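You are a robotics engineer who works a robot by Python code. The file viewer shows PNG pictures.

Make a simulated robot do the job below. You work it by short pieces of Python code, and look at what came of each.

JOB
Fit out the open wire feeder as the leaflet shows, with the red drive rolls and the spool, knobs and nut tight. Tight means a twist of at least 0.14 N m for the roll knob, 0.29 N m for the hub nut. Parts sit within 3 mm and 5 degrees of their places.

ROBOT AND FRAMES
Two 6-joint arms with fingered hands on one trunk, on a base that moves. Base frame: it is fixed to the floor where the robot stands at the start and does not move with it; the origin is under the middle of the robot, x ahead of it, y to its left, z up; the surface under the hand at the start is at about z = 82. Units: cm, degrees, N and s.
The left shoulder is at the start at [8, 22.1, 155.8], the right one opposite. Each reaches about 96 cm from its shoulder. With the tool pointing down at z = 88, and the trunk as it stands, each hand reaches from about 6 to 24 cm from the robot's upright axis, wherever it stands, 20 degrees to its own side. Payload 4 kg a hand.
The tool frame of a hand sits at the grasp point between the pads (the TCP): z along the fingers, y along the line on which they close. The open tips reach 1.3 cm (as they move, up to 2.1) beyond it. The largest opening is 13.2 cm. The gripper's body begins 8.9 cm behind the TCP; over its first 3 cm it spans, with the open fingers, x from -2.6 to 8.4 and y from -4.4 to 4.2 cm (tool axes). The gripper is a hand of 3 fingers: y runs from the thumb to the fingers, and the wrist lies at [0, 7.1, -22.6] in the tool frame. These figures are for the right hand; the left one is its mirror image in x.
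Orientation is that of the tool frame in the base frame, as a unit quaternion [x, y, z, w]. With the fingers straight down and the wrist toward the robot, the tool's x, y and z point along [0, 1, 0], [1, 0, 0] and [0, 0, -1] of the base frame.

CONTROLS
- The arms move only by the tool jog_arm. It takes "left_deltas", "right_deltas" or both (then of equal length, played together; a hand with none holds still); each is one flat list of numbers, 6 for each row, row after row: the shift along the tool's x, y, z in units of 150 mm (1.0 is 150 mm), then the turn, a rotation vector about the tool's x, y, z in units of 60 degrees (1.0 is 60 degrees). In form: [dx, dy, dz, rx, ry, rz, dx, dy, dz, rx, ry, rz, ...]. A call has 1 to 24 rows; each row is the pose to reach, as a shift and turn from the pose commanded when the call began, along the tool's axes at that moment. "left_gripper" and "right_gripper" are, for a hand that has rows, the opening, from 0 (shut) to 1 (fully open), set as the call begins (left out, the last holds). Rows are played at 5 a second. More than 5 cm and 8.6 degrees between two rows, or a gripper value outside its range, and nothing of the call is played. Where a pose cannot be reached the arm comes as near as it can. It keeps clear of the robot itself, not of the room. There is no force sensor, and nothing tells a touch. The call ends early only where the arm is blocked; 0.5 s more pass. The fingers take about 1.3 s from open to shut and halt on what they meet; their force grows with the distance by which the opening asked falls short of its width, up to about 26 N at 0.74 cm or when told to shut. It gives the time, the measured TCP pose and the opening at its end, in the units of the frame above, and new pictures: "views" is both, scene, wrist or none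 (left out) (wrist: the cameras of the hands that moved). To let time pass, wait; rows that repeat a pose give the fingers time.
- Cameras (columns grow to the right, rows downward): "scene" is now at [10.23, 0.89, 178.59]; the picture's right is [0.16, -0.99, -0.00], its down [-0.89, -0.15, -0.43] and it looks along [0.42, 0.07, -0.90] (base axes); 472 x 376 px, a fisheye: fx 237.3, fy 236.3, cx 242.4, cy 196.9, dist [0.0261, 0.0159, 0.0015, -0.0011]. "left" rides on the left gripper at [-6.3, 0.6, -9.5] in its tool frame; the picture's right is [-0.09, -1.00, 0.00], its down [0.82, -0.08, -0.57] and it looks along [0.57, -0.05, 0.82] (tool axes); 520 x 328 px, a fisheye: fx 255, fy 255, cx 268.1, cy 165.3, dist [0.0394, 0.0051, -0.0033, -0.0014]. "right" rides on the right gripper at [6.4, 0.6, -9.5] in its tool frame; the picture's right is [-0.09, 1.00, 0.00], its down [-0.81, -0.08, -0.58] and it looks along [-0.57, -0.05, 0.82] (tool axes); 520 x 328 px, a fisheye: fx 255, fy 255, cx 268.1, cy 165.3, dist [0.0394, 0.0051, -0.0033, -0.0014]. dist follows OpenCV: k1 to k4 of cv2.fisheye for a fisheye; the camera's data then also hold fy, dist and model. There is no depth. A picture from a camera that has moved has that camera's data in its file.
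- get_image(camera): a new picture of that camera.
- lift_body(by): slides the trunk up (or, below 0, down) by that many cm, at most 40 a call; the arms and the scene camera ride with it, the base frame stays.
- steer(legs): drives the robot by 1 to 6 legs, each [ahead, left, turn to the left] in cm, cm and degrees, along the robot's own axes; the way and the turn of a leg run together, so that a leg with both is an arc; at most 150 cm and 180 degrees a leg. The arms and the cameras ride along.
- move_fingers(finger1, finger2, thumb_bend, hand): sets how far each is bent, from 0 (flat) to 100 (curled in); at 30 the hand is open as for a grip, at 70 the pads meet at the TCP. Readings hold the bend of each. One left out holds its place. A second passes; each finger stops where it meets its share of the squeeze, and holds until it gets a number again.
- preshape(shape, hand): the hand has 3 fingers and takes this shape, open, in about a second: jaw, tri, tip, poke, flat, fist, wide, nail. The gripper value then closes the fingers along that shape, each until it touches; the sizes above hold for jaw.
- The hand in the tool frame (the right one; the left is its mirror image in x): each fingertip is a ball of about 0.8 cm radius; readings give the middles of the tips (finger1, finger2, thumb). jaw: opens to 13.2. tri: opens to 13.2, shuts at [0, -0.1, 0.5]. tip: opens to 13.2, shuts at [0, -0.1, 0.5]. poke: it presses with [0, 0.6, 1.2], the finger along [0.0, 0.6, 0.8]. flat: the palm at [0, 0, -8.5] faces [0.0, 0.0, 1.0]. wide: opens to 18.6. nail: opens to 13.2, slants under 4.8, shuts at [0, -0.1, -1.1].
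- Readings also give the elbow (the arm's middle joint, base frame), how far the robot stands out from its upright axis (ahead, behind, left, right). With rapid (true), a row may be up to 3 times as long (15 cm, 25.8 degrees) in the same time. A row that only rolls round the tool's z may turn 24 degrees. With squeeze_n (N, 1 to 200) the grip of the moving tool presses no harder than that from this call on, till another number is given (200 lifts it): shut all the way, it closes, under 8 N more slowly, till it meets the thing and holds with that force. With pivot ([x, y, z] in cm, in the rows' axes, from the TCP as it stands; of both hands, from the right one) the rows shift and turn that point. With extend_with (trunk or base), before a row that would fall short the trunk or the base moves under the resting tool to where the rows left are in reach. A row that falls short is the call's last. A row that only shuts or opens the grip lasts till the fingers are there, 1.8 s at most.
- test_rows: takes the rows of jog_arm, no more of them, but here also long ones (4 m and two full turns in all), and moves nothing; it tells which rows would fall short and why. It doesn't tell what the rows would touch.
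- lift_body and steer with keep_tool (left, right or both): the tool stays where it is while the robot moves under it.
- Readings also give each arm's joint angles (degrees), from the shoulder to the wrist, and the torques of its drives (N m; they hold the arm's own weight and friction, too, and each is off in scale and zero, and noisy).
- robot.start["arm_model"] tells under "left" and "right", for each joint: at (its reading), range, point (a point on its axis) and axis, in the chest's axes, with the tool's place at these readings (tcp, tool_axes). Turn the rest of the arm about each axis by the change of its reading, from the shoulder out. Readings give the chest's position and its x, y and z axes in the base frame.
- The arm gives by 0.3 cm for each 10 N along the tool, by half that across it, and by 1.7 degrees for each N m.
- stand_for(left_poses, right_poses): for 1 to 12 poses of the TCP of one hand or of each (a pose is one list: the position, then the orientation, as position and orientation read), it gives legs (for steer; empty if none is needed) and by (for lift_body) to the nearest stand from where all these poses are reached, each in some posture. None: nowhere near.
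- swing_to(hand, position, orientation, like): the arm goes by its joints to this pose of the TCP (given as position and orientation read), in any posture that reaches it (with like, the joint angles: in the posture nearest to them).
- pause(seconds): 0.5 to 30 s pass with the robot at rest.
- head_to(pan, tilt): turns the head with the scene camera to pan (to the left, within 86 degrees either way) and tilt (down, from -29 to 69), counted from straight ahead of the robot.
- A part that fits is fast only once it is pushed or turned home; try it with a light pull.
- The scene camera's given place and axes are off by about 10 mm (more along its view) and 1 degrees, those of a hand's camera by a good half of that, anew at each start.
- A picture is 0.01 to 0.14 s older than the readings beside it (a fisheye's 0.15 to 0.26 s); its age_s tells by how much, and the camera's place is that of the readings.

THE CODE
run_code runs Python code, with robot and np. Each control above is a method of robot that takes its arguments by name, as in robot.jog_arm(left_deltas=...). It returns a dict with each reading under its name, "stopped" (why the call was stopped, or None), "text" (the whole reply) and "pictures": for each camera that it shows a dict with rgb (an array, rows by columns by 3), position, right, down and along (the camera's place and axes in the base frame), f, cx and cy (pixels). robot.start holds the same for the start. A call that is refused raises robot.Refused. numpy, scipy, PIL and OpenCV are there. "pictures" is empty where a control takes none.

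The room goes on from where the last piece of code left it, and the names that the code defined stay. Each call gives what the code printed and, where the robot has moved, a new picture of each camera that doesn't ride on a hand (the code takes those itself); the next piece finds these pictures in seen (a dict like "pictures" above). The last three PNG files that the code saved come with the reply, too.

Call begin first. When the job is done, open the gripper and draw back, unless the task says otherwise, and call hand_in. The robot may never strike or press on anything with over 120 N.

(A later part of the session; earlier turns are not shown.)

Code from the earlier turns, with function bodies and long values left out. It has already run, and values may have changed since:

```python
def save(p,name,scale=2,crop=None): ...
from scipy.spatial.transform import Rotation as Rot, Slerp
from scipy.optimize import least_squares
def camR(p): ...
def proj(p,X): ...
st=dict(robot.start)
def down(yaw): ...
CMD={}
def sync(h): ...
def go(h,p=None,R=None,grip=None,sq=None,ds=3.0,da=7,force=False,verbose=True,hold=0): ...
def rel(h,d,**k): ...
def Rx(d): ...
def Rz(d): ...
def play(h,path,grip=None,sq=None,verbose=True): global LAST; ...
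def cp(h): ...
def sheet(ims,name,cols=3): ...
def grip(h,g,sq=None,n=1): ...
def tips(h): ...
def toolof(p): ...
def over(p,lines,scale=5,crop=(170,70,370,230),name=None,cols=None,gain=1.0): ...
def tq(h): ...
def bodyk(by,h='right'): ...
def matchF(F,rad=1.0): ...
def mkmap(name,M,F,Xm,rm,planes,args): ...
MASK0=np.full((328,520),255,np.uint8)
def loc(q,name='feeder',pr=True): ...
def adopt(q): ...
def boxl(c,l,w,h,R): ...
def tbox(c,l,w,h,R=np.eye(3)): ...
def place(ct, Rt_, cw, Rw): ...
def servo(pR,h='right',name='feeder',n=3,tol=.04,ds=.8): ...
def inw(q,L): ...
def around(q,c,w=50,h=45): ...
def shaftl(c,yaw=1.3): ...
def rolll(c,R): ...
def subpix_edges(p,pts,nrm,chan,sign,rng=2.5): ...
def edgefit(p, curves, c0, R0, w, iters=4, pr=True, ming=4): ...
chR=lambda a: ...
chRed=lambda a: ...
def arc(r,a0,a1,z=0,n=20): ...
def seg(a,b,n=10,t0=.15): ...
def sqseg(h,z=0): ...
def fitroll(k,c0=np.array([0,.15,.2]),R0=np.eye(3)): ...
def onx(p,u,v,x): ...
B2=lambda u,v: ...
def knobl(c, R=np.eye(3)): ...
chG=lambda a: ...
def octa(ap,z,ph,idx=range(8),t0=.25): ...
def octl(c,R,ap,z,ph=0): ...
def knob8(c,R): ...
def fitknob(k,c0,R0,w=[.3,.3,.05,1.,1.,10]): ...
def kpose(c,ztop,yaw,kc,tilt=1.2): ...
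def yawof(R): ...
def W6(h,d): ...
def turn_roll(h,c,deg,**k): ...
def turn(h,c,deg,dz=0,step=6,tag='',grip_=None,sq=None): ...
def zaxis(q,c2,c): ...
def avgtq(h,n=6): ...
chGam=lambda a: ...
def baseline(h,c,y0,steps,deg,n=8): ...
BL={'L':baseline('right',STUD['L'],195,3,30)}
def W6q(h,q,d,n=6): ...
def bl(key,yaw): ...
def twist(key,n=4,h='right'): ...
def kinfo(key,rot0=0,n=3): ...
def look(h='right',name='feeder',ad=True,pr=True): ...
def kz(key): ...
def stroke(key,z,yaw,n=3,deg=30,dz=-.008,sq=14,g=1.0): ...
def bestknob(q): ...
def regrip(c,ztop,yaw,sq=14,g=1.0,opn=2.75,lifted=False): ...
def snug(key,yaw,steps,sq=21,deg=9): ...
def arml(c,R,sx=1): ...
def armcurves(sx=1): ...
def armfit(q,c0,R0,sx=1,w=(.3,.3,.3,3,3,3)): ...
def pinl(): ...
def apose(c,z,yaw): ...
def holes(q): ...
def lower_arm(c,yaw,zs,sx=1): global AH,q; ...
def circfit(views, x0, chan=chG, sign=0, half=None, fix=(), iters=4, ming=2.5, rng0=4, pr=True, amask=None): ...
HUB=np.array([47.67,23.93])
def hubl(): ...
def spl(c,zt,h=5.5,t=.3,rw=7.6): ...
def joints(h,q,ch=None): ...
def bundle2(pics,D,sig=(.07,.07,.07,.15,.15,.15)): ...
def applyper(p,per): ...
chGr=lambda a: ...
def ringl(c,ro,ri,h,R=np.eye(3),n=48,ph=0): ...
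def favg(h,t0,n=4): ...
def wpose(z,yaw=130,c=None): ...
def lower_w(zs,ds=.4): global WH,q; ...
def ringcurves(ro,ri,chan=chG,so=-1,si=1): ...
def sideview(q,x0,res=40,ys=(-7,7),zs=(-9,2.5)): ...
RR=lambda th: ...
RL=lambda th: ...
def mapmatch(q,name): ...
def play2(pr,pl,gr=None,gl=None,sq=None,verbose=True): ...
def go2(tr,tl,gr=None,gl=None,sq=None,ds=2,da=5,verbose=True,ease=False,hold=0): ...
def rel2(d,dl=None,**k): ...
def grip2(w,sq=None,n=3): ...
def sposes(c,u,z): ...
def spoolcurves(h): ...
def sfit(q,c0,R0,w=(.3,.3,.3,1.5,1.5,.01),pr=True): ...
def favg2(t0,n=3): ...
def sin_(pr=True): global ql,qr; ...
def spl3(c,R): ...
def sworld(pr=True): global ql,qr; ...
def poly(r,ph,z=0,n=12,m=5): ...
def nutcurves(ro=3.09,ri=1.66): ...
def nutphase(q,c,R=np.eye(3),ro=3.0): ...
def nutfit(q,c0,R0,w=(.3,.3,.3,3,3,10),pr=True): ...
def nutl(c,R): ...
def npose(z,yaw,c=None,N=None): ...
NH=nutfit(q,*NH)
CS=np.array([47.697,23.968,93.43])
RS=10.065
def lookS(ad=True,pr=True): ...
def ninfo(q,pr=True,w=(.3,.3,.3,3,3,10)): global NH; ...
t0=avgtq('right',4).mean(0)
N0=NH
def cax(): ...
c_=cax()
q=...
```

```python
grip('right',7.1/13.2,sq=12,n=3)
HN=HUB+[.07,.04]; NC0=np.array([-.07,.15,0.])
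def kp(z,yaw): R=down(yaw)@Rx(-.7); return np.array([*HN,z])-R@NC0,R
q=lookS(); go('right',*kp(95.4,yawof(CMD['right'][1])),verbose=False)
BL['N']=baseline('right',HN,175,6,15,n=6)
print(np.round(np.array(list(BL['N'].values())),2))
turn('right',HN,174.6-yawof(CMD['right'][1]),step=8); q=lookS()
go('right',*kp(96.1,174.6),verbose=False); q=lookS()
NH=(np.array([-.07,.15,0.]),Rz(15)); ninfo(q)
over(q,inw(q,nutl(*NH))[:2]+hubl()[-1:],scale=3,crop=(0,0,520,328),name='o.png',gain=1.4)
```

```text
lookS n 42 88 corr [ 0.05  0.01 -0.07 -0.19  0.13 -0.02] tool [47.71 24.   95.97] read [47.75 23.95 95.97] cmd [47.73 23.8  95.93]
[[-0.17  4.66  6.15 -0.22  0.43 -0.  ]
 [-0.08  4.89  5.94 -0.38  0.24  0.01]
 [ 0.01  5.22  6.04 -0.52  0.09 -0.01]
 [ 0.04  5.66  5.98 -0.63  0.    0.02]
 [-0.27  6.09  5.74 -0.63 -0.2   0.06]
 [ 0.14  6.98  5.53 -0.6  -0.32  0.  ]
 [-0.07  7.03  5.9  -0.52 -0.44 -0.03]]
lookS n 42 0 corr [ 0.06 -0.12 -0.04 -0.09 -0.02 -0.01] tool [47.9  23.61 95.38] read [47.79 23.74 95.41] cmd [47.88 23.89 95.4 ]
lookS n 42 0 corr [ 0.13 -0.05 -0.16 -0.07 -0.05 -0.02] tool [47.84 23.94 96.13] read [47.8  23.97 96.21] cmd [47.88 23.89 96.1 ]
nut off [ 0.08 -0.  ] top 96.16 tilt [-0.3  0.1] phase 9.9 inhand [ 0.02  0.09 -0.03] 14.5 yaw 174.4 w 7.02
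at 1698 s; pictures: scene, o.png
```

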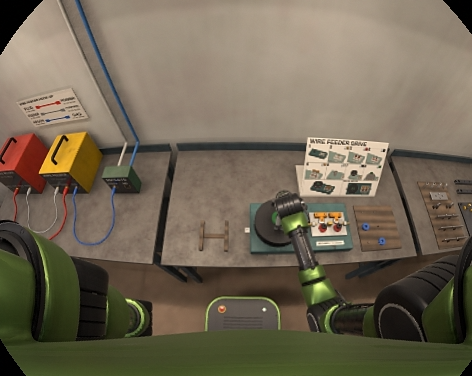

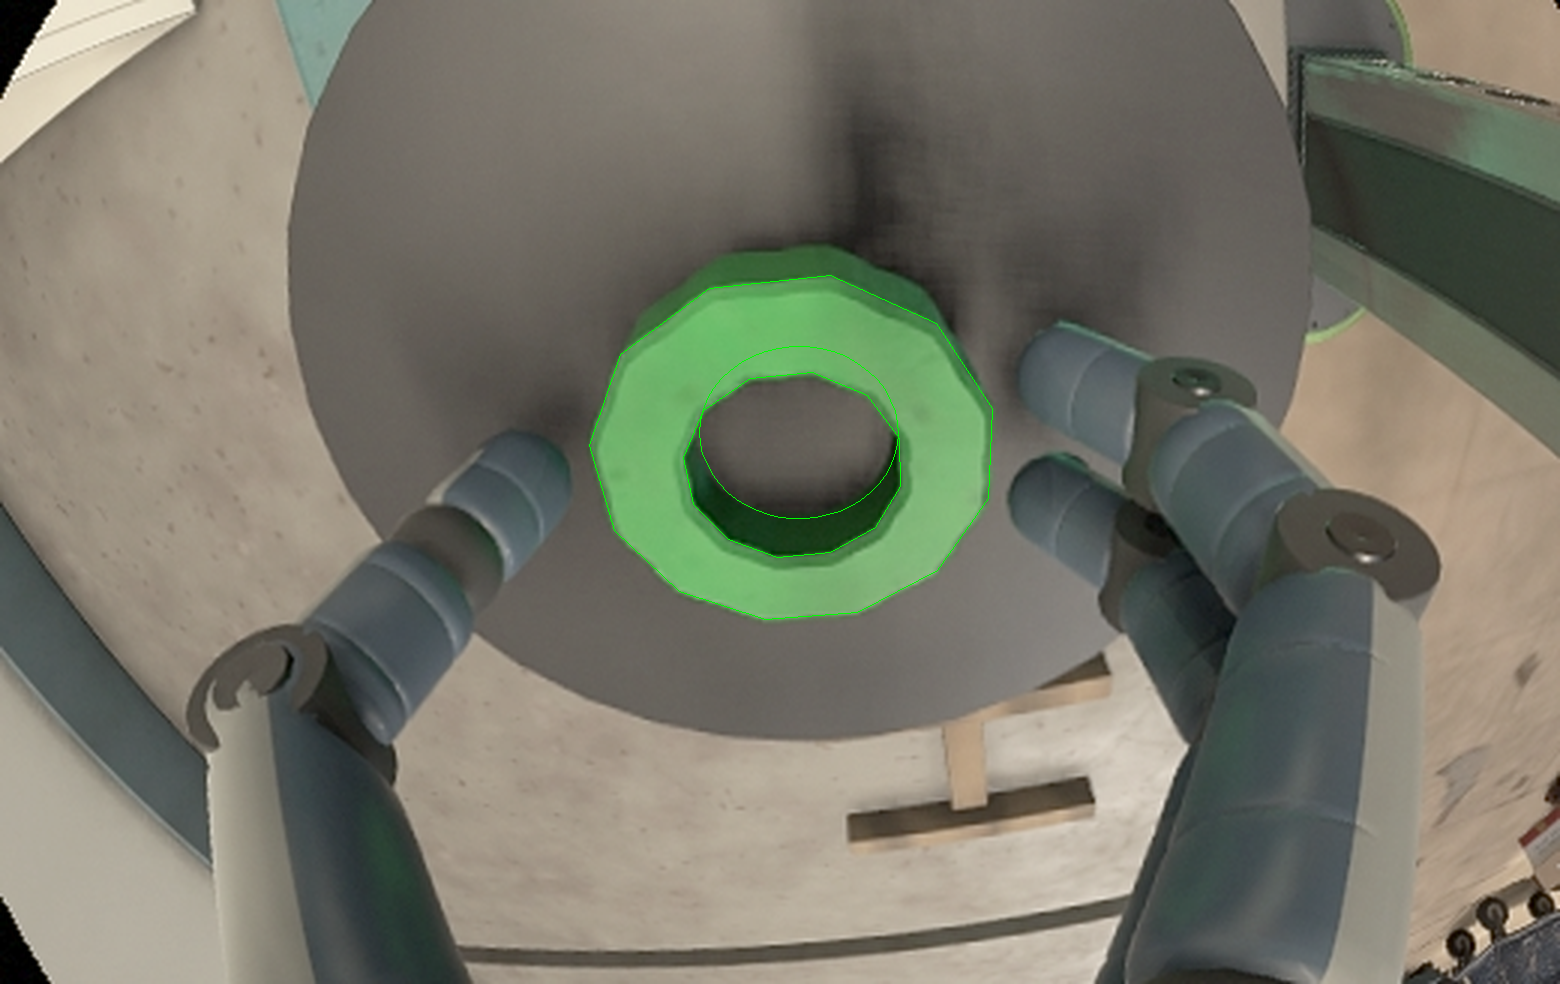

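```python
NS=dict(z=96.14,ph=9.9,tot=87)
def nregrip(sq=12,g=5.1,y0=None,dz=0):
    global NH,q
    h='right'
    if st['right_gripper_width']<6.8: grip(h,7.1/13.2,sq=sq,n=2)
    yaw=160+(NS['ph']+15-160+.0)%30 if y0 is None else y0
    if yaw>178: yaw-=30
    sync(h); turn(h,HN,yaw-yawof(CMD[h][1]),step=8); q=lookS(pr=False)
    for k in range(2):
        p_,R_=kp(NS['z']+dz,yaw); go(h,p_,R_,verbose=False); q=lookS(pr=False)
        if np.linalg.norm(q['t']-p_)<.1: break
    ax=Rot.from_matrix(q['Rt']); pin=(yawof(q['Rt'])-NS['ph'])%30
    NH=(q['Rt'].T@(np.array([*HN,NS['z']])-q['t']),Rz(pin)); c,ph=ninfo(q); NS['z']=c[2]; NS['ph']=ph
    grip(h,g/13.2,sq=sq,n=3)
def nstroke(n=3,deg=30,dzs=-.02,press=.08,**k):
    global q
    nregrip(**k); rel('right',[0,0,-press],verbose=False); c_=cax(); stop=False
    for i in range(n):
        if yawof(CMD['right'][1])-deg<79: break
        turn('right',c_,-deg,dz=dzs); x,sd=twist('N',2); q=lookS(ad=False,pr=False); c,ph=ninfo(q,pr=False)
        pin=np.degrees(np.arctan2(NH[1][1,0],NH[1][0,0])); NS['z']=c[2]; NS['ph']=ph; NS['tot']+=deg
        print('   tot',NS['tot'],'yaw %.0f top %.2f pin %.1f Mz %.2f F'%(yawof(CMD['right'][1]),c[2],pin,x[5]),np.round(x[:3],1),'w',st['right_gripper_width'])
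        if x[5]>.17:
            x,sd=twist('N',8); print('   check',x)
            if x[5]>.17: stop=True; break
    return stop
for k in range(3):
    if nstroke(): break
over(q,inw(q,nutl(*NH))[:2]+hubl()[-1:],scale=3,crop=(0,0,520,328),name='o.png',gain=1.4)
```

```text
nut off [ 0.09 -0.01] top 96.16 tilt [-0.2 -0.2] phase 9.8 inhand [ 0.06  0.16 -0.03] 15.1 yaw 174.9 w 7.02
   tot 117 yaw 145 top 96.10 pin 14.7 Mz 0.05 F [ 0.5  3.6 -0.5] w 5.5
   tot 147 yaw 115 top 96.04 pin 14.9 Mz 0.02 F [-0.3  1.5  0.2] w 5.5
   tot 177 yaw 85 top 96.08 pin 15.3 Mz 0.03 F [-1.2  1.   3.8] w 5.43
nut off [ 0.09 -0.02] top 96.05 tilt [ 0.  -0.3] phase 9.5 inhand [-0.04  0.12 -0.04] 14.7 yaw 174.2 w 6.98
   tot 207 yaw 144 top 96.01 pin 15.5 Mz -0.08 F [ 1.2 -1.   0.4] w 5.48
   tot 237 yaw 114 top 96.00 pin 14.0 Mz 0.04 F [-0.3 -1.4  1.1] w 5.3
   tot 267 yaw 84 top 95.98 pin 13.2 Mz 0.05 F [ 2.9  0.  -1.8] w 5.3
nut off [ 0.11 -0.01] top 96.01 tilt [-0.1  0.2] phase 10.8 inhand [ 0.03  0.16 -0.09] 16.0 yaw 176.8 w 6.96
   tot 297 yaw 147 top 95.98 pin 15.8 Mz 0.03 F [ 0.5  3.6 -0.4] w 5.39
   tot 327 yaw 117 top 95.92 pin 15.6 Mz 0.06 F [ 4.7 -1.3 -0.9] w 5.39
   tot 357 yaw 87 top 95.91 pin 15.0 Mz 0.27 F [ 4.  -0.3 -1.3] w 5.39
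   check [ 3.9  -0.15 -0.77  0.04 -0.11  0.17]
at 1748 s; pictures: scene, o.png
```

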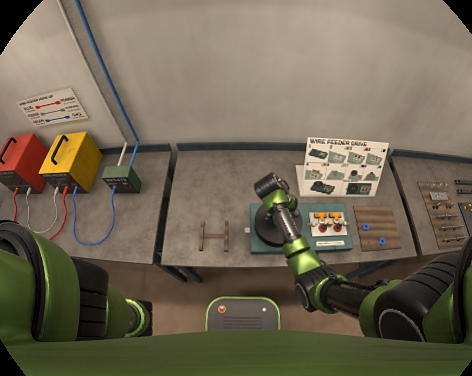

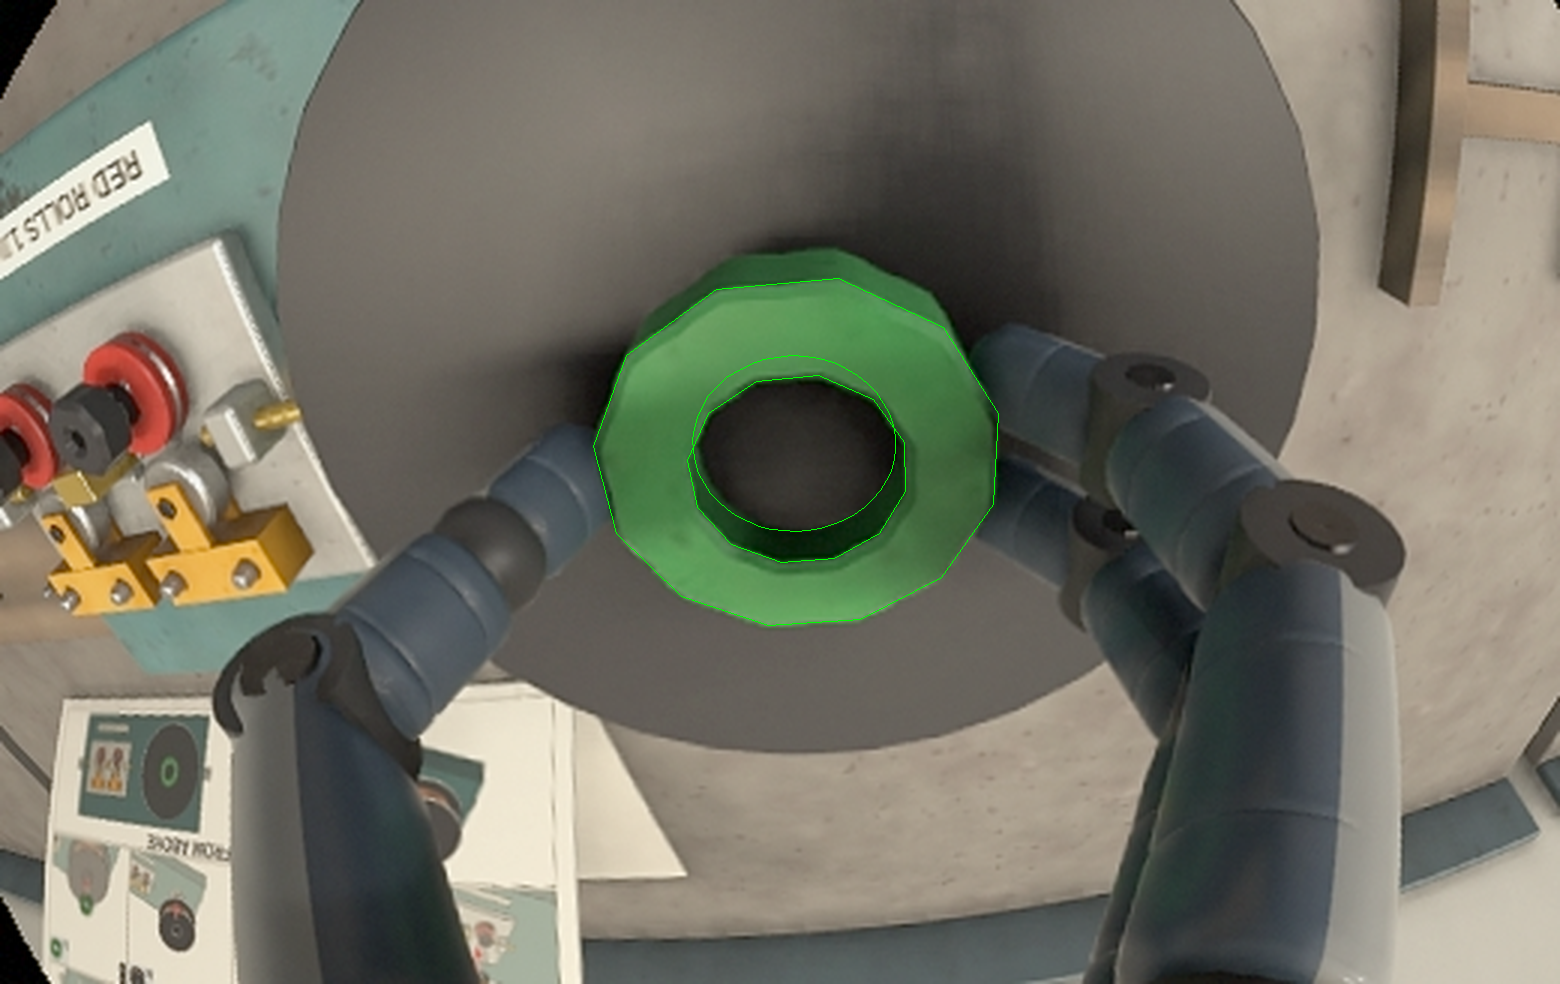

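```python
for k in range(6):
    s_=nstroke(dzs=-.025,press=.04)
    if s_ and NS['z']<95.4: break
over(q,inw(q,nutl(*NH))[:2]+hubl()[-1:],scale=3,crop=(0,0,520,328),name='o.png',gain=1.4)
```

```text
nut off [ 0.1  -0.02] top 95.92 tilt [-0.2 -0.1] phase 11.1 inhand [-0.03  0.1  -0.02] 15.8 yaw 176.9 w 7.14
   tot 387 yaw 147 top 95.87 pin 15.4 Mz -0.11 F [-2.8  0.  -1.8] w 5.46
   tot 417 yaw 117 top 95.83 pin 16.0 Mz -0.06 F [-0.6 -1.  -1.1] w 5.46
   tot 447 yaw 87 top 95.80 pin 16.3 Mz -0.03 F [-0.2 -0.5 -0.9] w 5.49
nut off [ 0.09 -0.  ] top 95.84 tilt [-0.  -0.3] phase 10.5 inhand [-0.05  0.06 -0.11] 15.1 yaw 175.6 w 7.0
   tot 477 yaw 146 top 95.82 pin 13.9 Mz -0.06 F [ 0.4 -3.1 -1.2] w 5.44
   tot 507 yaw 116 top 95.79 pin 14.0 Mz -0.09 F [-2.6 -3.   0.8] w 5.46
   tot 537 yaw 86 top 95.76 pin 13.5 Mz 0.14 F [-1.1 -3.1  2. ] w 5.46
nut off [ 0.1 -0. ] top 95.77 tilt [-0.1 -0.3] phase 11.0 inhand [-0.03  0.07 -0.04] 15.8 yaw 176.8 w 7.02
   tot 567 yaw 147 top 95.72 pin 15.6 Mz -0.01 F [ 0.7 -1.3 -0.2] w 5.42
   tot 597 yaw 117 top 95.72 pin 15.3 Mz -0.01 F [-0.6 -1.6 -0.6] w 5.45
   tot 627 yaw 87 top 95.65 pin 15.6 Mz 0.08 F [ 0.  -3.3 -1. ] w 5.45
nut off [0.1 0. ] top 95.69 tilt [-0.  -0.1] phase 11.2 inhand [-0.02  0.14  0.  ] 14.5 yaw 175.7 w 7.07
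   tot 657 yaw 146 top 95.64 pin 14.1 Mz -0.12 F [-2.8 -0.9 -0.7] w 5.43
   tot 687 yaw 116 top 95.59 pin 14.0 Mz 0.04 F [-0.8 -1.4  1.5] w 5.43
   tot 717 yaw 86 top 95.58 pin 14.5 Mz 0.05 F [-1.3 -3.4  2.6] w 5.43
nut off [0.1 0. ] top 95.62 tilt [-0.1 -0.1] phase 12.0 inhand [-0.1   0.18 -0.02] 14.7 yaw 176.7 w 7.02
   tot 747 yaw 147 top 95.57 pin 15.0 Mz -0.05 F [-0.7 -0.9  1.6] w 5.45
   tot 777 yaw 117 top 95.52 pin 14.4 Mz 0.04 F [-0.7 -0.6 -1.1] w 5.44
   tot 807 yaw 87 top 95.52 pin 14.2 Mz 0.03 F [ 0.1  0.1 -2. ] w 5.44
nut off [0.11 0.01] top 95.55 tilt [-0.  -0.2] phase 12.8 inhand [-0.03  0.13 -0.02] 15.0 yaw 177.7 w 6.97
   tot 837 yaw 148 top 95.50 pin 14.6 Mz 0.01 F [ 0.7 -1.5  0.9] w 5.5
   tot 867 yaw 118 top 95.44 pin 14.7 Mz 0.09 F [ 4.6 -1.8 -0.8] w 5.5
   tot 897 yaw 88 top 95.42 pin 15.0 Mz 0.05 F [-0.4 -0.7  1.7] w 5.55
at 1850 s; pictures: scene, o.png
```

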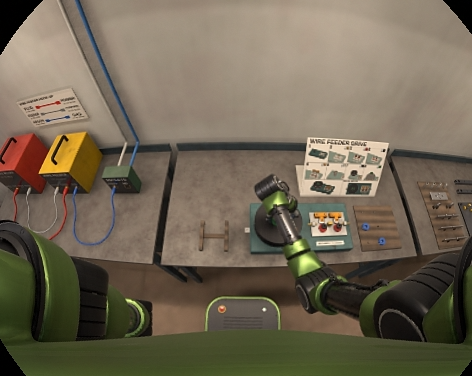

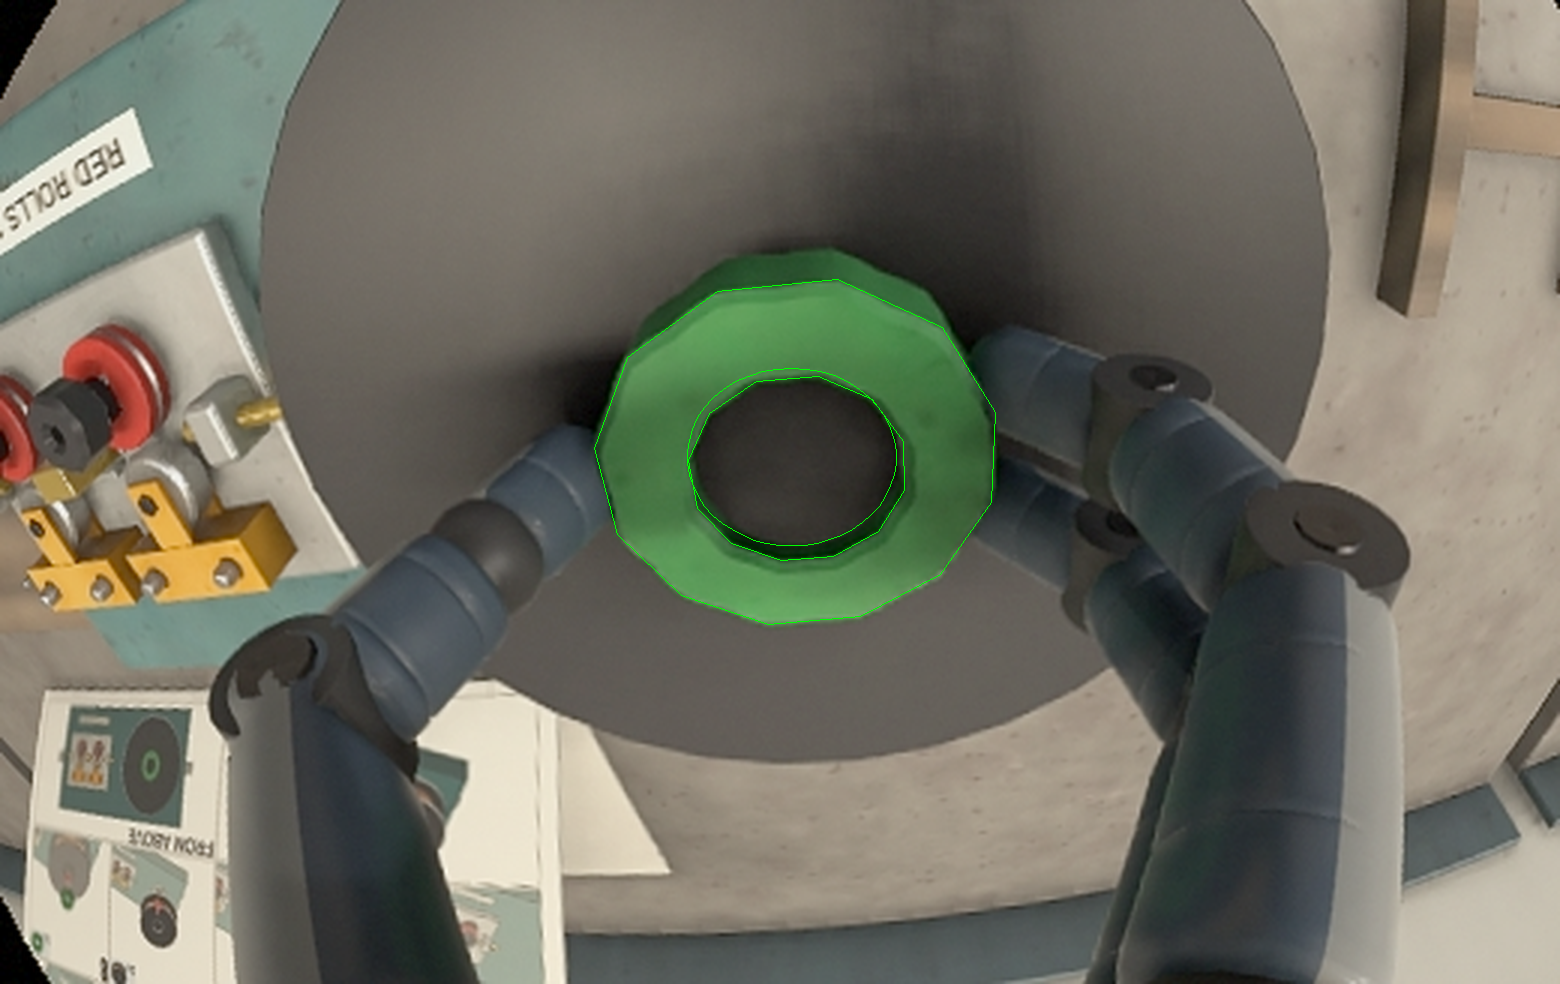

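```python
def nstroke2(n=6,deg=15,dzs=-.0125,lim=.15,**k):
    global q
    nregrip(**k); c_=cax(); q=lookS(ad=False,pr=False); c,ph=ninfo(q,pr=False); pin0=np.degrees(np.arctan2(NH[1][1,0],NH[1][0,0]))
    for i in range(n):
        if yawof(CMD['right'][1])-deg<79: break
        turn('right',c_,-deg,dz=dzs,step=5); x,sd=twist('N',2); q=lookS(ad=False,pr=False); c,ph=ninfo(q,pr=False)
        pin=np.degrees(np.arctan2(NH[1][1,0],NH[1][0,0])); NS['z']=c[2]; NS['ph']=ph; NS['tot']+=deg
        print('   tot',NS['tot'],'yaw %.0f top %.2f pin %.1f Mz %.2f F'%(yawof(CMD['right'][1]),c[2],pin-pin0,x[5]),np.round(x[:3],1),'w',st['right_gripper_width'])
        if x[5]>lim or abs(pin-pin0)>2.5:
            x,sd=twist('N',8); print('   check',x)
            if x[5]>lim or abs(pin-pin0)>3: return True
    return False
for k in range(4):
    if nstroke2(dz=.03): break
over(q,inw(q,nutl(*NH))[:2]+hubl()[-1:],scale=3,crop=(0,0,520,328),name='o.png',gain=1.4)
```

```text
nut off [ 0.1  -0.02] top 95.45 tilt [-0.4 -0.1] phase 12.8 inhand [-0.02  0.08 -0.01] 14.9 yaw 177.7 w 6.92
   tot 912 yaw 163 top 95.44 pin 0.4 Mz 0.02 F [ 1.3 -0.9 -0.2] w 5.39
   tot 927 yaw 148 top 95.44 pin -0.3 Mz 0.08 F [ 0.1 -2.1  2.5] w 5.42
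   tot 942 yaw 133 top 95.39 pin -0.6 Mz 0.06 F [ 1.  -1.4  0.7] w 5.41
   tot 957 yaw 118 top 95.39 pin -0.9 Mz 0.00 F [ 0.2 -1.2  0.5] w 5.41
   tot 972 yaw 103 top 95.35 pin -1.9 Mz -0.03 F [-0.1 -3.8  1.4] w 5.41
   tot 987 yaw 88 top 95.33 pin -1.2 Mz 0.05 F [ 0.5 -3.2  0.7] w 5.42
nut off [0.07 0.  ] top 95.40 tilt [-0.2  0.1] phase 13.8 inhand [-0.05  0.16 -0.05] 15.8 yaw 149.7 w 7.05
   tot 1002 yaw 135 top 95.36 pin -1.3 Mz -0.03 F [-0.1 -0.6 -0.8] w 5.38
   tot 1017 yaw 120 top 95.31 pin -0.6 Mz 0.04 F [ 0.2 -3.7  0.6] w 5.38
   tot 1032 yaw 105 top 95.28 pin -1.4 Mz -0.01 F [-0.6 -3.  -0.1] w 5.38
   tot 1047 yaw 90 top 95.28 pin -1.3 Mz -0.06 F [-1.6  0.  -0.6] w 5.42
nut off [0.07 0.01] top 95.33 tilt [-0.2 -0.2] phase 13.5 inhand [-0.02  0.14 -0.04] 15.5 yaw 149.0 w 7.05
   tot 1062 yaw 134 top 95.24 pin -0.4 Mz -0.08 F [-0.4  0.1 -0.8] w 5.43
   tot 1077 yaw 119 top 95.24 pin -1.1 Mz -0.02 F [-0.1 -0.3 -2.2] w 5.43
   tot 1092 yaw 104 top 95.24 pin -0.8 Mz -0.04 F [-1.  -0.2 -0.8] w 5.43
   tot 1107 yaw 89 top 95.25 pin -1.3 Mz 0.28 F [ 0.5 -0.7 -2.2] w 5.43
   check [ 0.34 -0.26 -0.73  0.05 -0.01  0.26]
at 1913 s; pictures: scene, o.png
```

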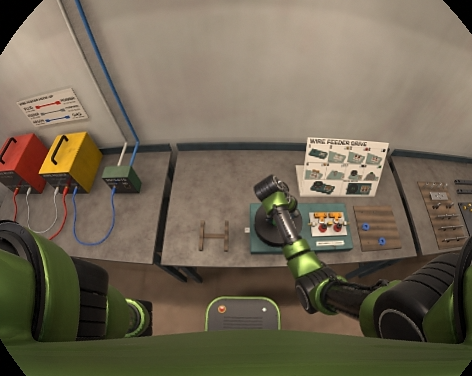

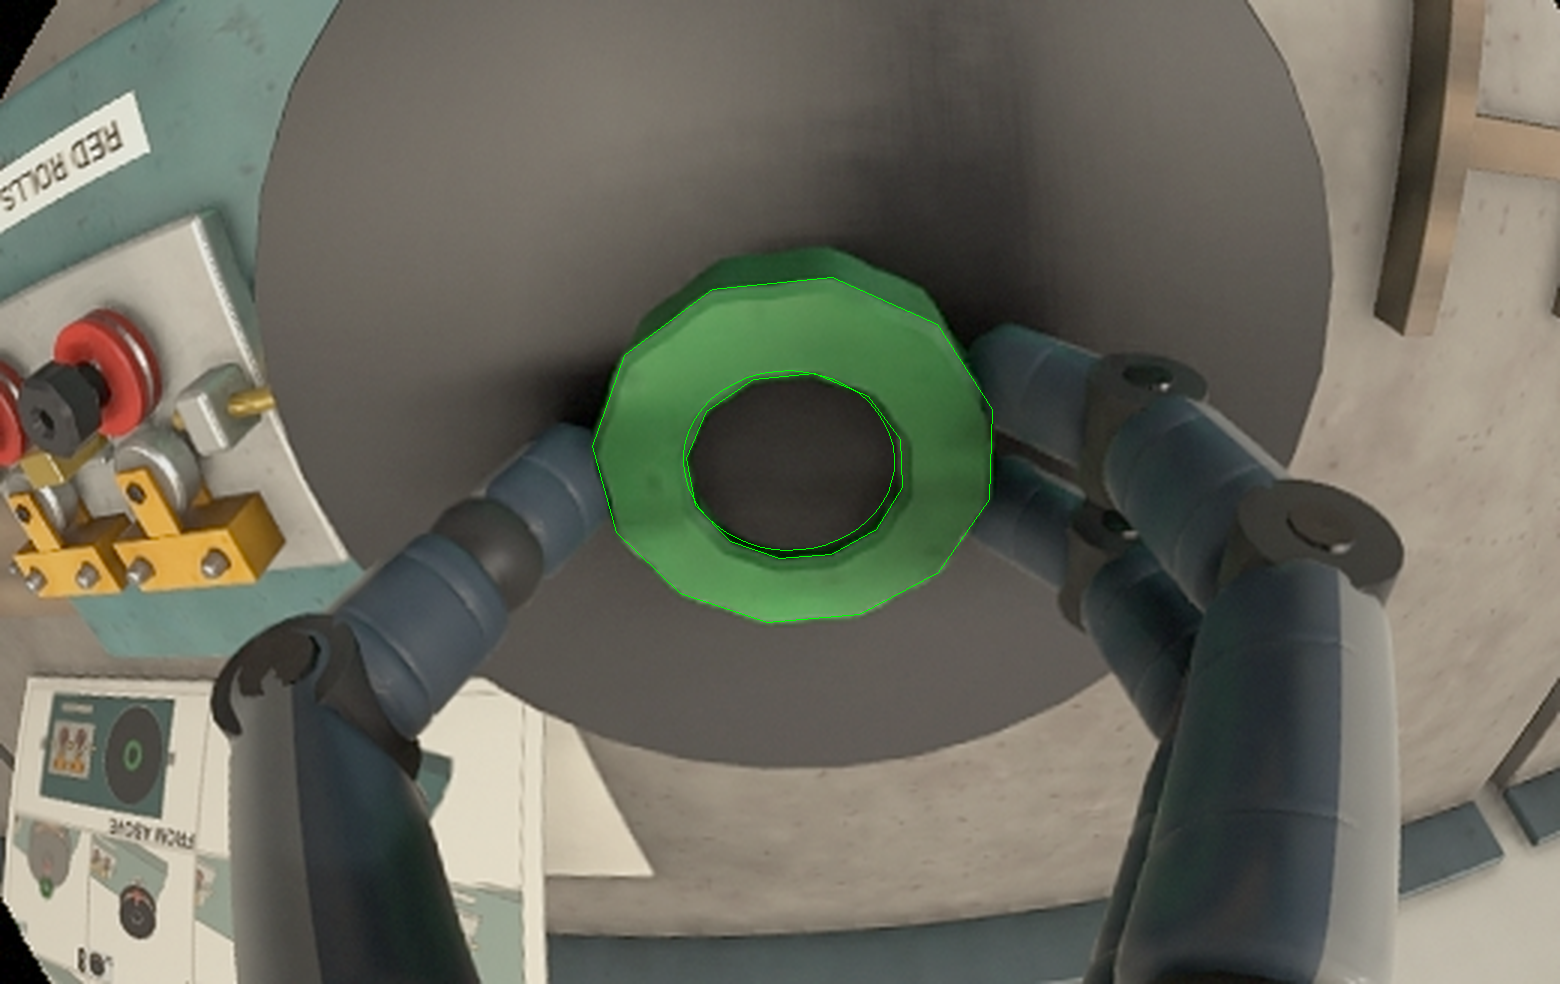

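```python
nregrip(sq=17,g=4.8,dz=.03)
c_=cax(); x,sd=twist('N',6); q=lookS(ad=False,pr=False); c,ph0=ninfo(q); print('start',x,sd)
for i in range(8):
    turn('right',c_,-4,dz=-.002,step=2); x,sd=twist('N',6); q=lookS(ad=False,pr=False); c,ph=ninfo(q,pr=False)
    pin=np.degrees(np.arctan2(NH[1][1,0],NH[1][0,0])); NS['z']=c[2]; NS['ph']=ph
    print('yaw cmd %.0f act %.1f top %.2f phase %.1f pin %.1f Mz %.2f F'%(yawof(CMD['right'][1]),yawof(q['Rt']),c[2],ph,pin,x[5]),np.round(x[:3],1),'w',st['right_gripper_width'])
    if x[5]>.46: break
```

```text
nut off [0.07 0.01] top 95.29 tilt [-0.2 -0.2] phase 15.2 inhand [-0.07  0.22 -0.01] 15.1 yaw 150.2 w 7.02
nut off [0.07 0.01] top 95.28 tilt [-0.  -0.5] phase 15.8 inhand [-0.08  0.23 -0.05] 14.3 yaw 150.2 w 5.43
start [ 0.37 -0.63 -1.86  0.01  0.06 -0.06] [0.43 0.31 0.49 0.07 0.07 0.06]
yaw cmd 146 act 146.6 top 95.27 phase 13.1 pin 13.5 Mz 0.14 F [-0.5 -0.8 -0.9] w 5.39
yaw cmd 142 act 142.7 top 95.23 phase 11.3 pin 11.3 Mz 0.19 F [-0.7 -2.8 -0.9] w 5.39
yaw cmd 138 act 138.7 top 95.24 phase 7.8 pin 10.9 Mz 0.26 F [-3.1 -1.5 -0.2] w 5.4
yaw cmd 134 act 135.0 top 95.23 phase 5.1 pin 9.8 Mz 0.32 F [-2.8 -3.1 -0.1] w 5.39
yaw cmd 130 act 131.0 top 95.21 phase 2.6 pin 8.4 Mz 0.28 F [-4.3 -3.8  0.8] w 5.34
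yaw cmd 126 act 127.3 top 95.23 phase 0.6 pin 6.7 Mz 0.41 F [-5.2 -3.1  2.2] w 5.26
yaw cmd 122 act 123.3 top 95.24 phase 29.8 pin 3.5 Mz 0.43 F [-5.9 -3.4  2. ] w 5.24
yaw cmd 118 act 119.5 top 95.23 phase 28.0 pin 1.5 Mz 0.50 F [-5.8 -3.3  1.7] w 5.29
at 1959 s; pictures: scene
```

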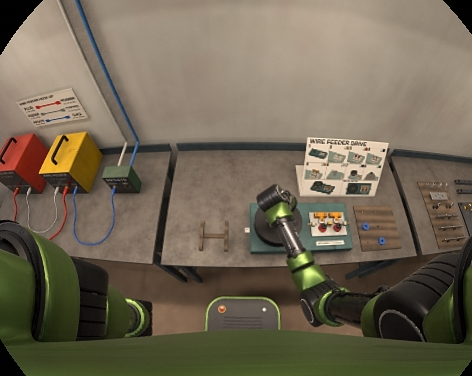

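```python
nregrip(sq=21,g=4.6,dz=.03,y0=(NS['ph']+15)%30+120)
c_=cax(); x,sd=twist('N',8); q=lookS(ad=False,pr=False); c,ph0=ninfo(q); print('start',x)
for i in range(6):
    turn('right',c_,-2.5,step=1.5); x,sd=twist('N',8); q=lookS(ad=False,pr=False); c,ph=ninfo(q,pr=False)
    pin=np.degrees(np.arctan2(NH[1][1,0],NH[1][0,0])); NS['z']=c[2]; NS['ph']=ph
    print('yaw cmd %.1f act %.1f top %.2f phase %.1f pin %.1f Mz %.2f F'%(yawof(CMD['right'][1]),yawof(q['Rt']),c[2],ph,pin,x[5]),np.round(x[:3],1),'w',st['right_gripper_width'])
    if x[5]>.55: break
```

```text
nut off [0.05 0.02] top 95.32 tilt [ 0.  -0.1] phase 27.0 inhand [-0.07  0.14 -0.15] 16.2 yaw 133.2 w 7.06
nut off [0.06 0.03] top 95.28 tilt [-0.1 -0.3] phase 27.2 inhand [-0.08  0.17 -0.16] 16.0 yaw 133.2 w 5.39
start [ 0.52 -0.48 -1.46 -0.03 -0.   -0.02]
yaw cmd 130.7 act 131.1 top 95.22 phase 27.0 pin 14.1 Mz 0.32 F [ 0.  -0.4 -1.1] w 5.37
yaw cmd 128.2 act 128.8 top 95.23 phase 26.9 pin 11.9 Mz 0.33 F [-3.7 -0.9  0.7] w 5.32
yaw cmd 125.7 act 126.6 top 95.22 phase 26.3 pin 10.3 Mz 0.30 F [-5.7 -0.2  1. ] w 5.3
yaw cmd 123.2 act 123.3 top 95.21 phase 26.7 pin 6.6 Mz -0.20 F [-6.7 -1.5  4. ] w 4.8
yaw cmd 120.7 act 121.1 top 95.19 phase 25.8 pin 5.3 Mz 0.10 F [-5.4  0.6  2.5] w 4.78
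yaw cmd 118.2 act 118.4 top 95.20 phase 26.9 pin 1.4 Mz 0.13 F [-3.8  1.   0.5] w 4.78
at 2002 s; pictures: scene
```

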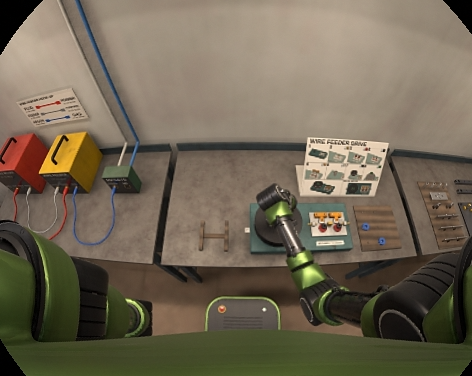

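```python
tips('right'); print(NH[0],q['t'],CMD['right'][0])
im1=over(q,inw(q,nutl(*NH))[:2],scale=3,crop=(110,40,430,280),gain=1.4)
grip('right',7.1/13.2,sq=12,n=3); q=lookS(); ninfo(q); tips('right')
im2=over(q,inw(q,nutl(*NH))[:2],scale=3,crop=(110,40,430,280),gain=1.4)
sheet([im1,im2],'o.png',2)
```

```text
w 4.78 jaw [56.0, 55.0, 56.0] [[1.18, 3.12, 0.48], [-1.12, 3.3, 0.4], [-0.01, -3.19, 0.36]]
[-0.24  0.12 -0.06] [47.59 23.78 95.14] [47.72 23.8  95.17]
lookS n 39 18 corr [ 0.06  0.06 -0.01 -0.22 -0.12 -0.03] tool [47.73 23.8  95.14] read [47.73 23.87 95.2 ] cmd [47.72 23.8  95.17]
nut off [0.04 0.05] top 95.25 tilt [-0.7 -0.4] phase 26.0 inhand [-0.07  0.17 -0.11] 2.0 yaw 118.0 w 7.05
w 7.05 jaw [48.0, 49.0, 49.0] [[1.27, 4.45, 0.48], [-1.23, 4.29, 0.52], [-0.03, -4.44, 0.37]]
at 2004 s; pictures: scene, o.png
```

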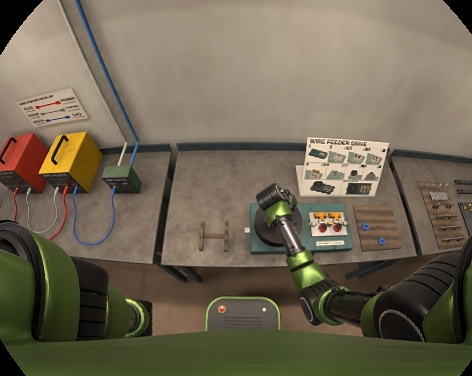

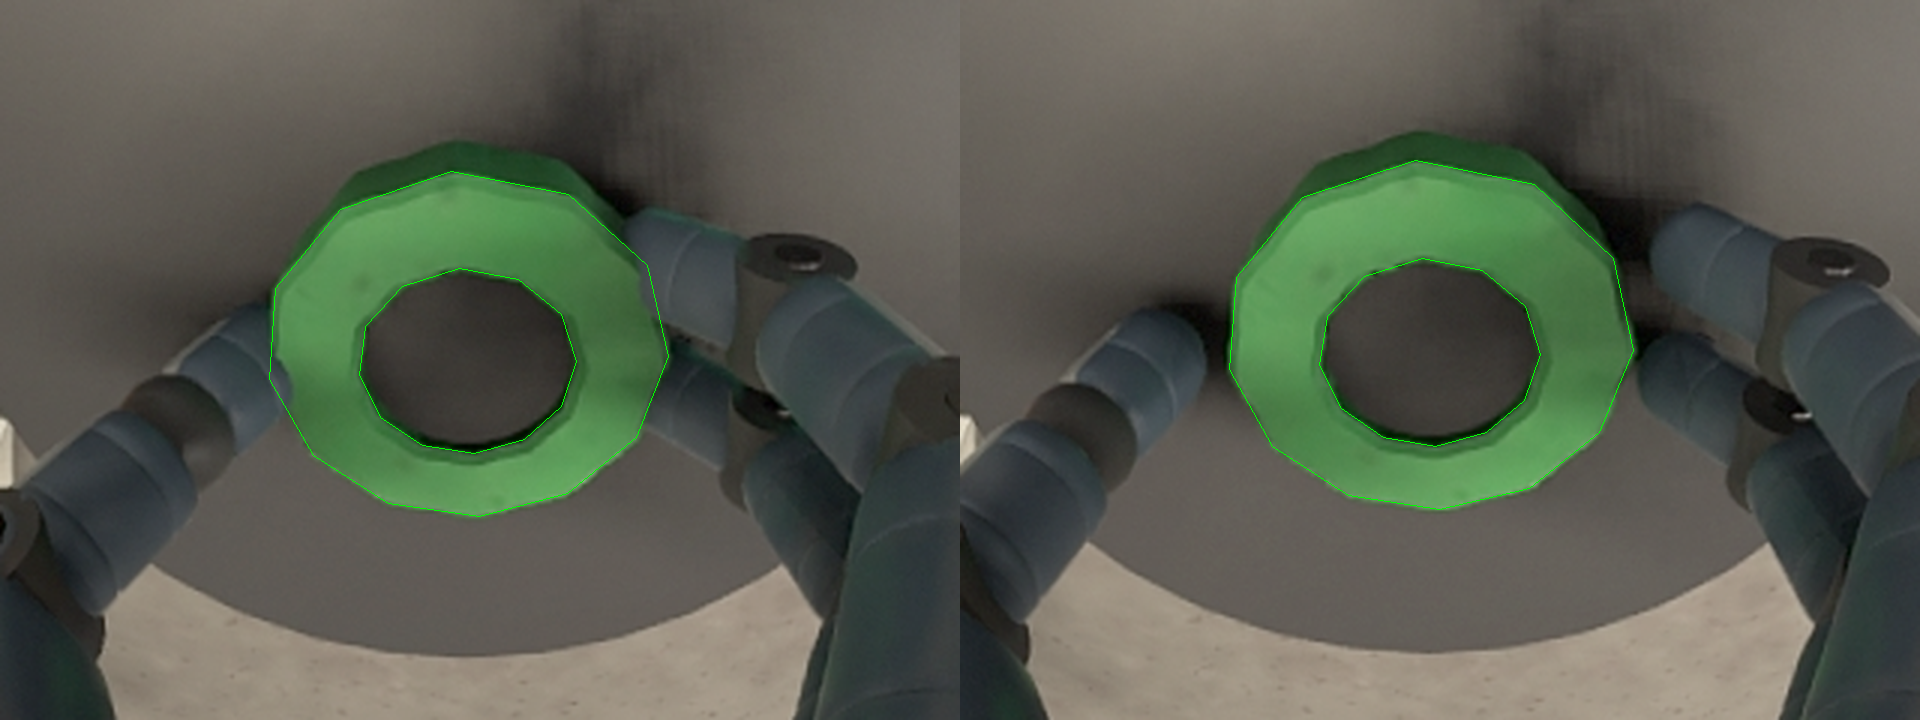

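```python
NS['z']=95.24; NS['ph']=26.5
def snugN(y0,sq,g,steps,deg=2,dz=.0,lim=.55):
    global q
    nregrip(sq=sq,g=g,dz=dz,y0=y0); tips('right')
    c_=cax(); x,sd=twist('N',6); q=lookS(ad=False,pr=False); c,ph0=ninfo(q); print('start',x)
    for i in range(steps):
        sh=np.clip(x[:3]*[.012,.012,0],-.06,.06); CM=CMD['right']
        p0,R0=CM; cc=np.array([*c_,p0[2]]); Rr=Rz(-deg); play('right',[(cc+Rr@(p0-cc)+sh,Rr@R0)],verbose=False); c_=c_+sh[:2]
        x,sd=twist('N',6); q=lookS(ad=False,pr=False); c,ph=ninfo(q,pr=False)
        pin=np.degrees(np.arctan2(NH[1][1,0],NH[1][0,0])); NS['ph']=ph
        print('yaw cmd %.1f act %.1f top %.2f phase %.1f pin %.1f Mz %.2f F'%(yawof(CMD['right'][1]),yawof(q['Rt']),c[2],ph,pin,x[5]),np.round(x[:3],1),'w',st['right_gripper_width'],NH[0])
        if x[5]>lim or st['right_gripper_width']<5.1: break
snugN(136,15,4.8,6)
```

```text
nut off [0.06 0.02] top 95.31 tilt [-0.1 -0. ] phase 26.6 inhand [-0.08  0.11 -0.06] 19.5 yaw 136.0 w 7.05
w 5.4 jaw [53.0, 53.0, 54.0] [[1.2, 3.57, 0.53], [-1.23, 3.49, 0.5], [-0.07, -3.48, 0.41]]
nut off [0.06 0.04] top 95.23 tilt [-0.5 -0.7] phase 26.3 inhand [-0.1   0.15 -0.02] 19.7 yaw 136.1 w 5.4
start [ 1.79 -0.83 -1.45  0.07  0.    0.01]
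yaw cmd 134.0 act 134.6 top 95.27 phase 25.9 pin 18.7 Mz 0.32 F [-0.3 -0.5 -0.8] w 5.4 [-0.07  0.17 -0.04]
yaw cmd 132.0 act 132.9 top 95.24 phase 25.7 pin 17.2 Mz 0.47 F [ 1.5 -2.2  0.9] w 5.4 [-0.01  0.14 -0.04]
yaw cmd 130.0 act 131.1 top 95.24 phase 26.4 pin 14.7 Mz 0.71 F [ 3.8  0.9 -1.7] w 5.41 [ 0.02  0.13 -0.02]
at 2024 s; pictures: scene
```

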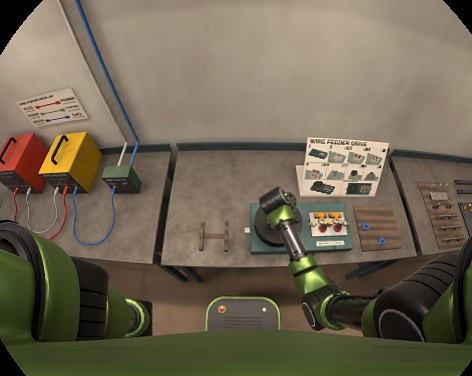

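```python
grip('right',7.4/13.2,sq=12,n=3); sync('right'); q=lookS(); ninfo(q)
rel('right',[0,0,5],ds=1.2)
FV=[]
for p,y in (([44,21,102],105),([45,27,101],130),([49,22,100],155)):
    go('right',p,down(y),grip=1.0); FV.append(look('right','feeder'))
No=circfit(FV,[*HUB,95.2,3.02],chan=chGr,sign=-1); Ni=circfit(FV,[*HUB,95.2,1.6],chan=chGr,sign=1); F_=circfit(FV,[*HUB,93.5,10.05],amask=MASK0)
go('right',[46,13,101],RR(45)@Rx(0)); q=look('right',None)
save(q,'r.png',3); sheet([over(q,[],scale=1.5,crop=(0,0,520,328),gain=1.3) for q in FV],'o.png',2)
```

```text
lookS n 39 15 corr [-0.08 -0.04 -0.01 -0.17 -0.02 -0.07] tool [47.72 23.84 95.19] read [47.72 23.93 95.26] cmd [47.71 23.93 95.26]
nut off [0.04 0.03] top 95.27 tilt [-0.4 -0.2] phase 26.8 inhand [-0.07  0.1  -0.08] 13.3 yaw 130.1 w 7.28
r p [ 47.68  23.96 100.4 ] yaw 130.1 err [-0.04  0.12  0.21] [0.27 0.06 0.04] w 7.28 q [ -20    1    0  100  -36  -86 -112] t 2027.3
r p [ 43.84  21.07 102.16] yaw 104.8 err [-0.16  0.07  0.16] [ 0.3  -0.54 -0.18] w 13.14 q [ -19   -2    0  105  -41 -103  -95] t 2028.5
loc n 129 / 166 corr [ 0.03 -0.   -0.01  0.02 -0.06 -0.07] tool [ 43.94  21.11 102.16] rot [ 0.19 -0.34  0.08] cmd [ 44.  21. 102.]
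r p [ 44.94  27.05 101.  ] yaw 129.7 err [-0.06  0.05  0.  ] [-0.04  0.11 -0.27] w 13.14 q [ -27   -1    0  103  -39  -91 -107] t 2030.4
loc n 12 / 13 corr [-0.01 -0.    0.   -0.01  0.01 -0.01] tool [ 44.95  26.92 100.86] rot [-0.25  0.12 -0.38] cmd [ 45.  27. 101.]
r p [ 49.2   21.99 100.1 ] yaw 154.9 err [ 0.2  -0.01  0.1 ] [ 0.19  0.12 -0.07] w 13.14 q [ -14   -2    0  102  -26  -69 -138] t 2032.3
loc n 10 / 10 corr [-0.08 -0.13  0.02 -0.08  0.04 -0.05] tool [49.25 21.83 99.96] rot [ 0.12  0.01 -0.13] cmd [ 49.  22. 100.]
circ [47.75, 23.955, 95.267, 3.049] sd [0.008, 0.007, 0.016, 0.005] n 180 med 0.48
circ [47.727, 23.942, 95.274, 1.607] sd [0.006, 0.006, 0.013, 0.003] n 180 med 0.34
circ [47.642, 23.873, 93.597, 9.921] sd [0.009, 0.007, 0.02, 0.011] n 151 med 0.24
r p [ 46.02  13.12 101.08] yaw 90.3 err [0.02 0.12 0.08] [0.28 0.08 0.41] w 13.14 q [  19    4    0   94    5 -100 -109] t 2035.6
at 2036 s; pictures: scene, r.png, o.png
```

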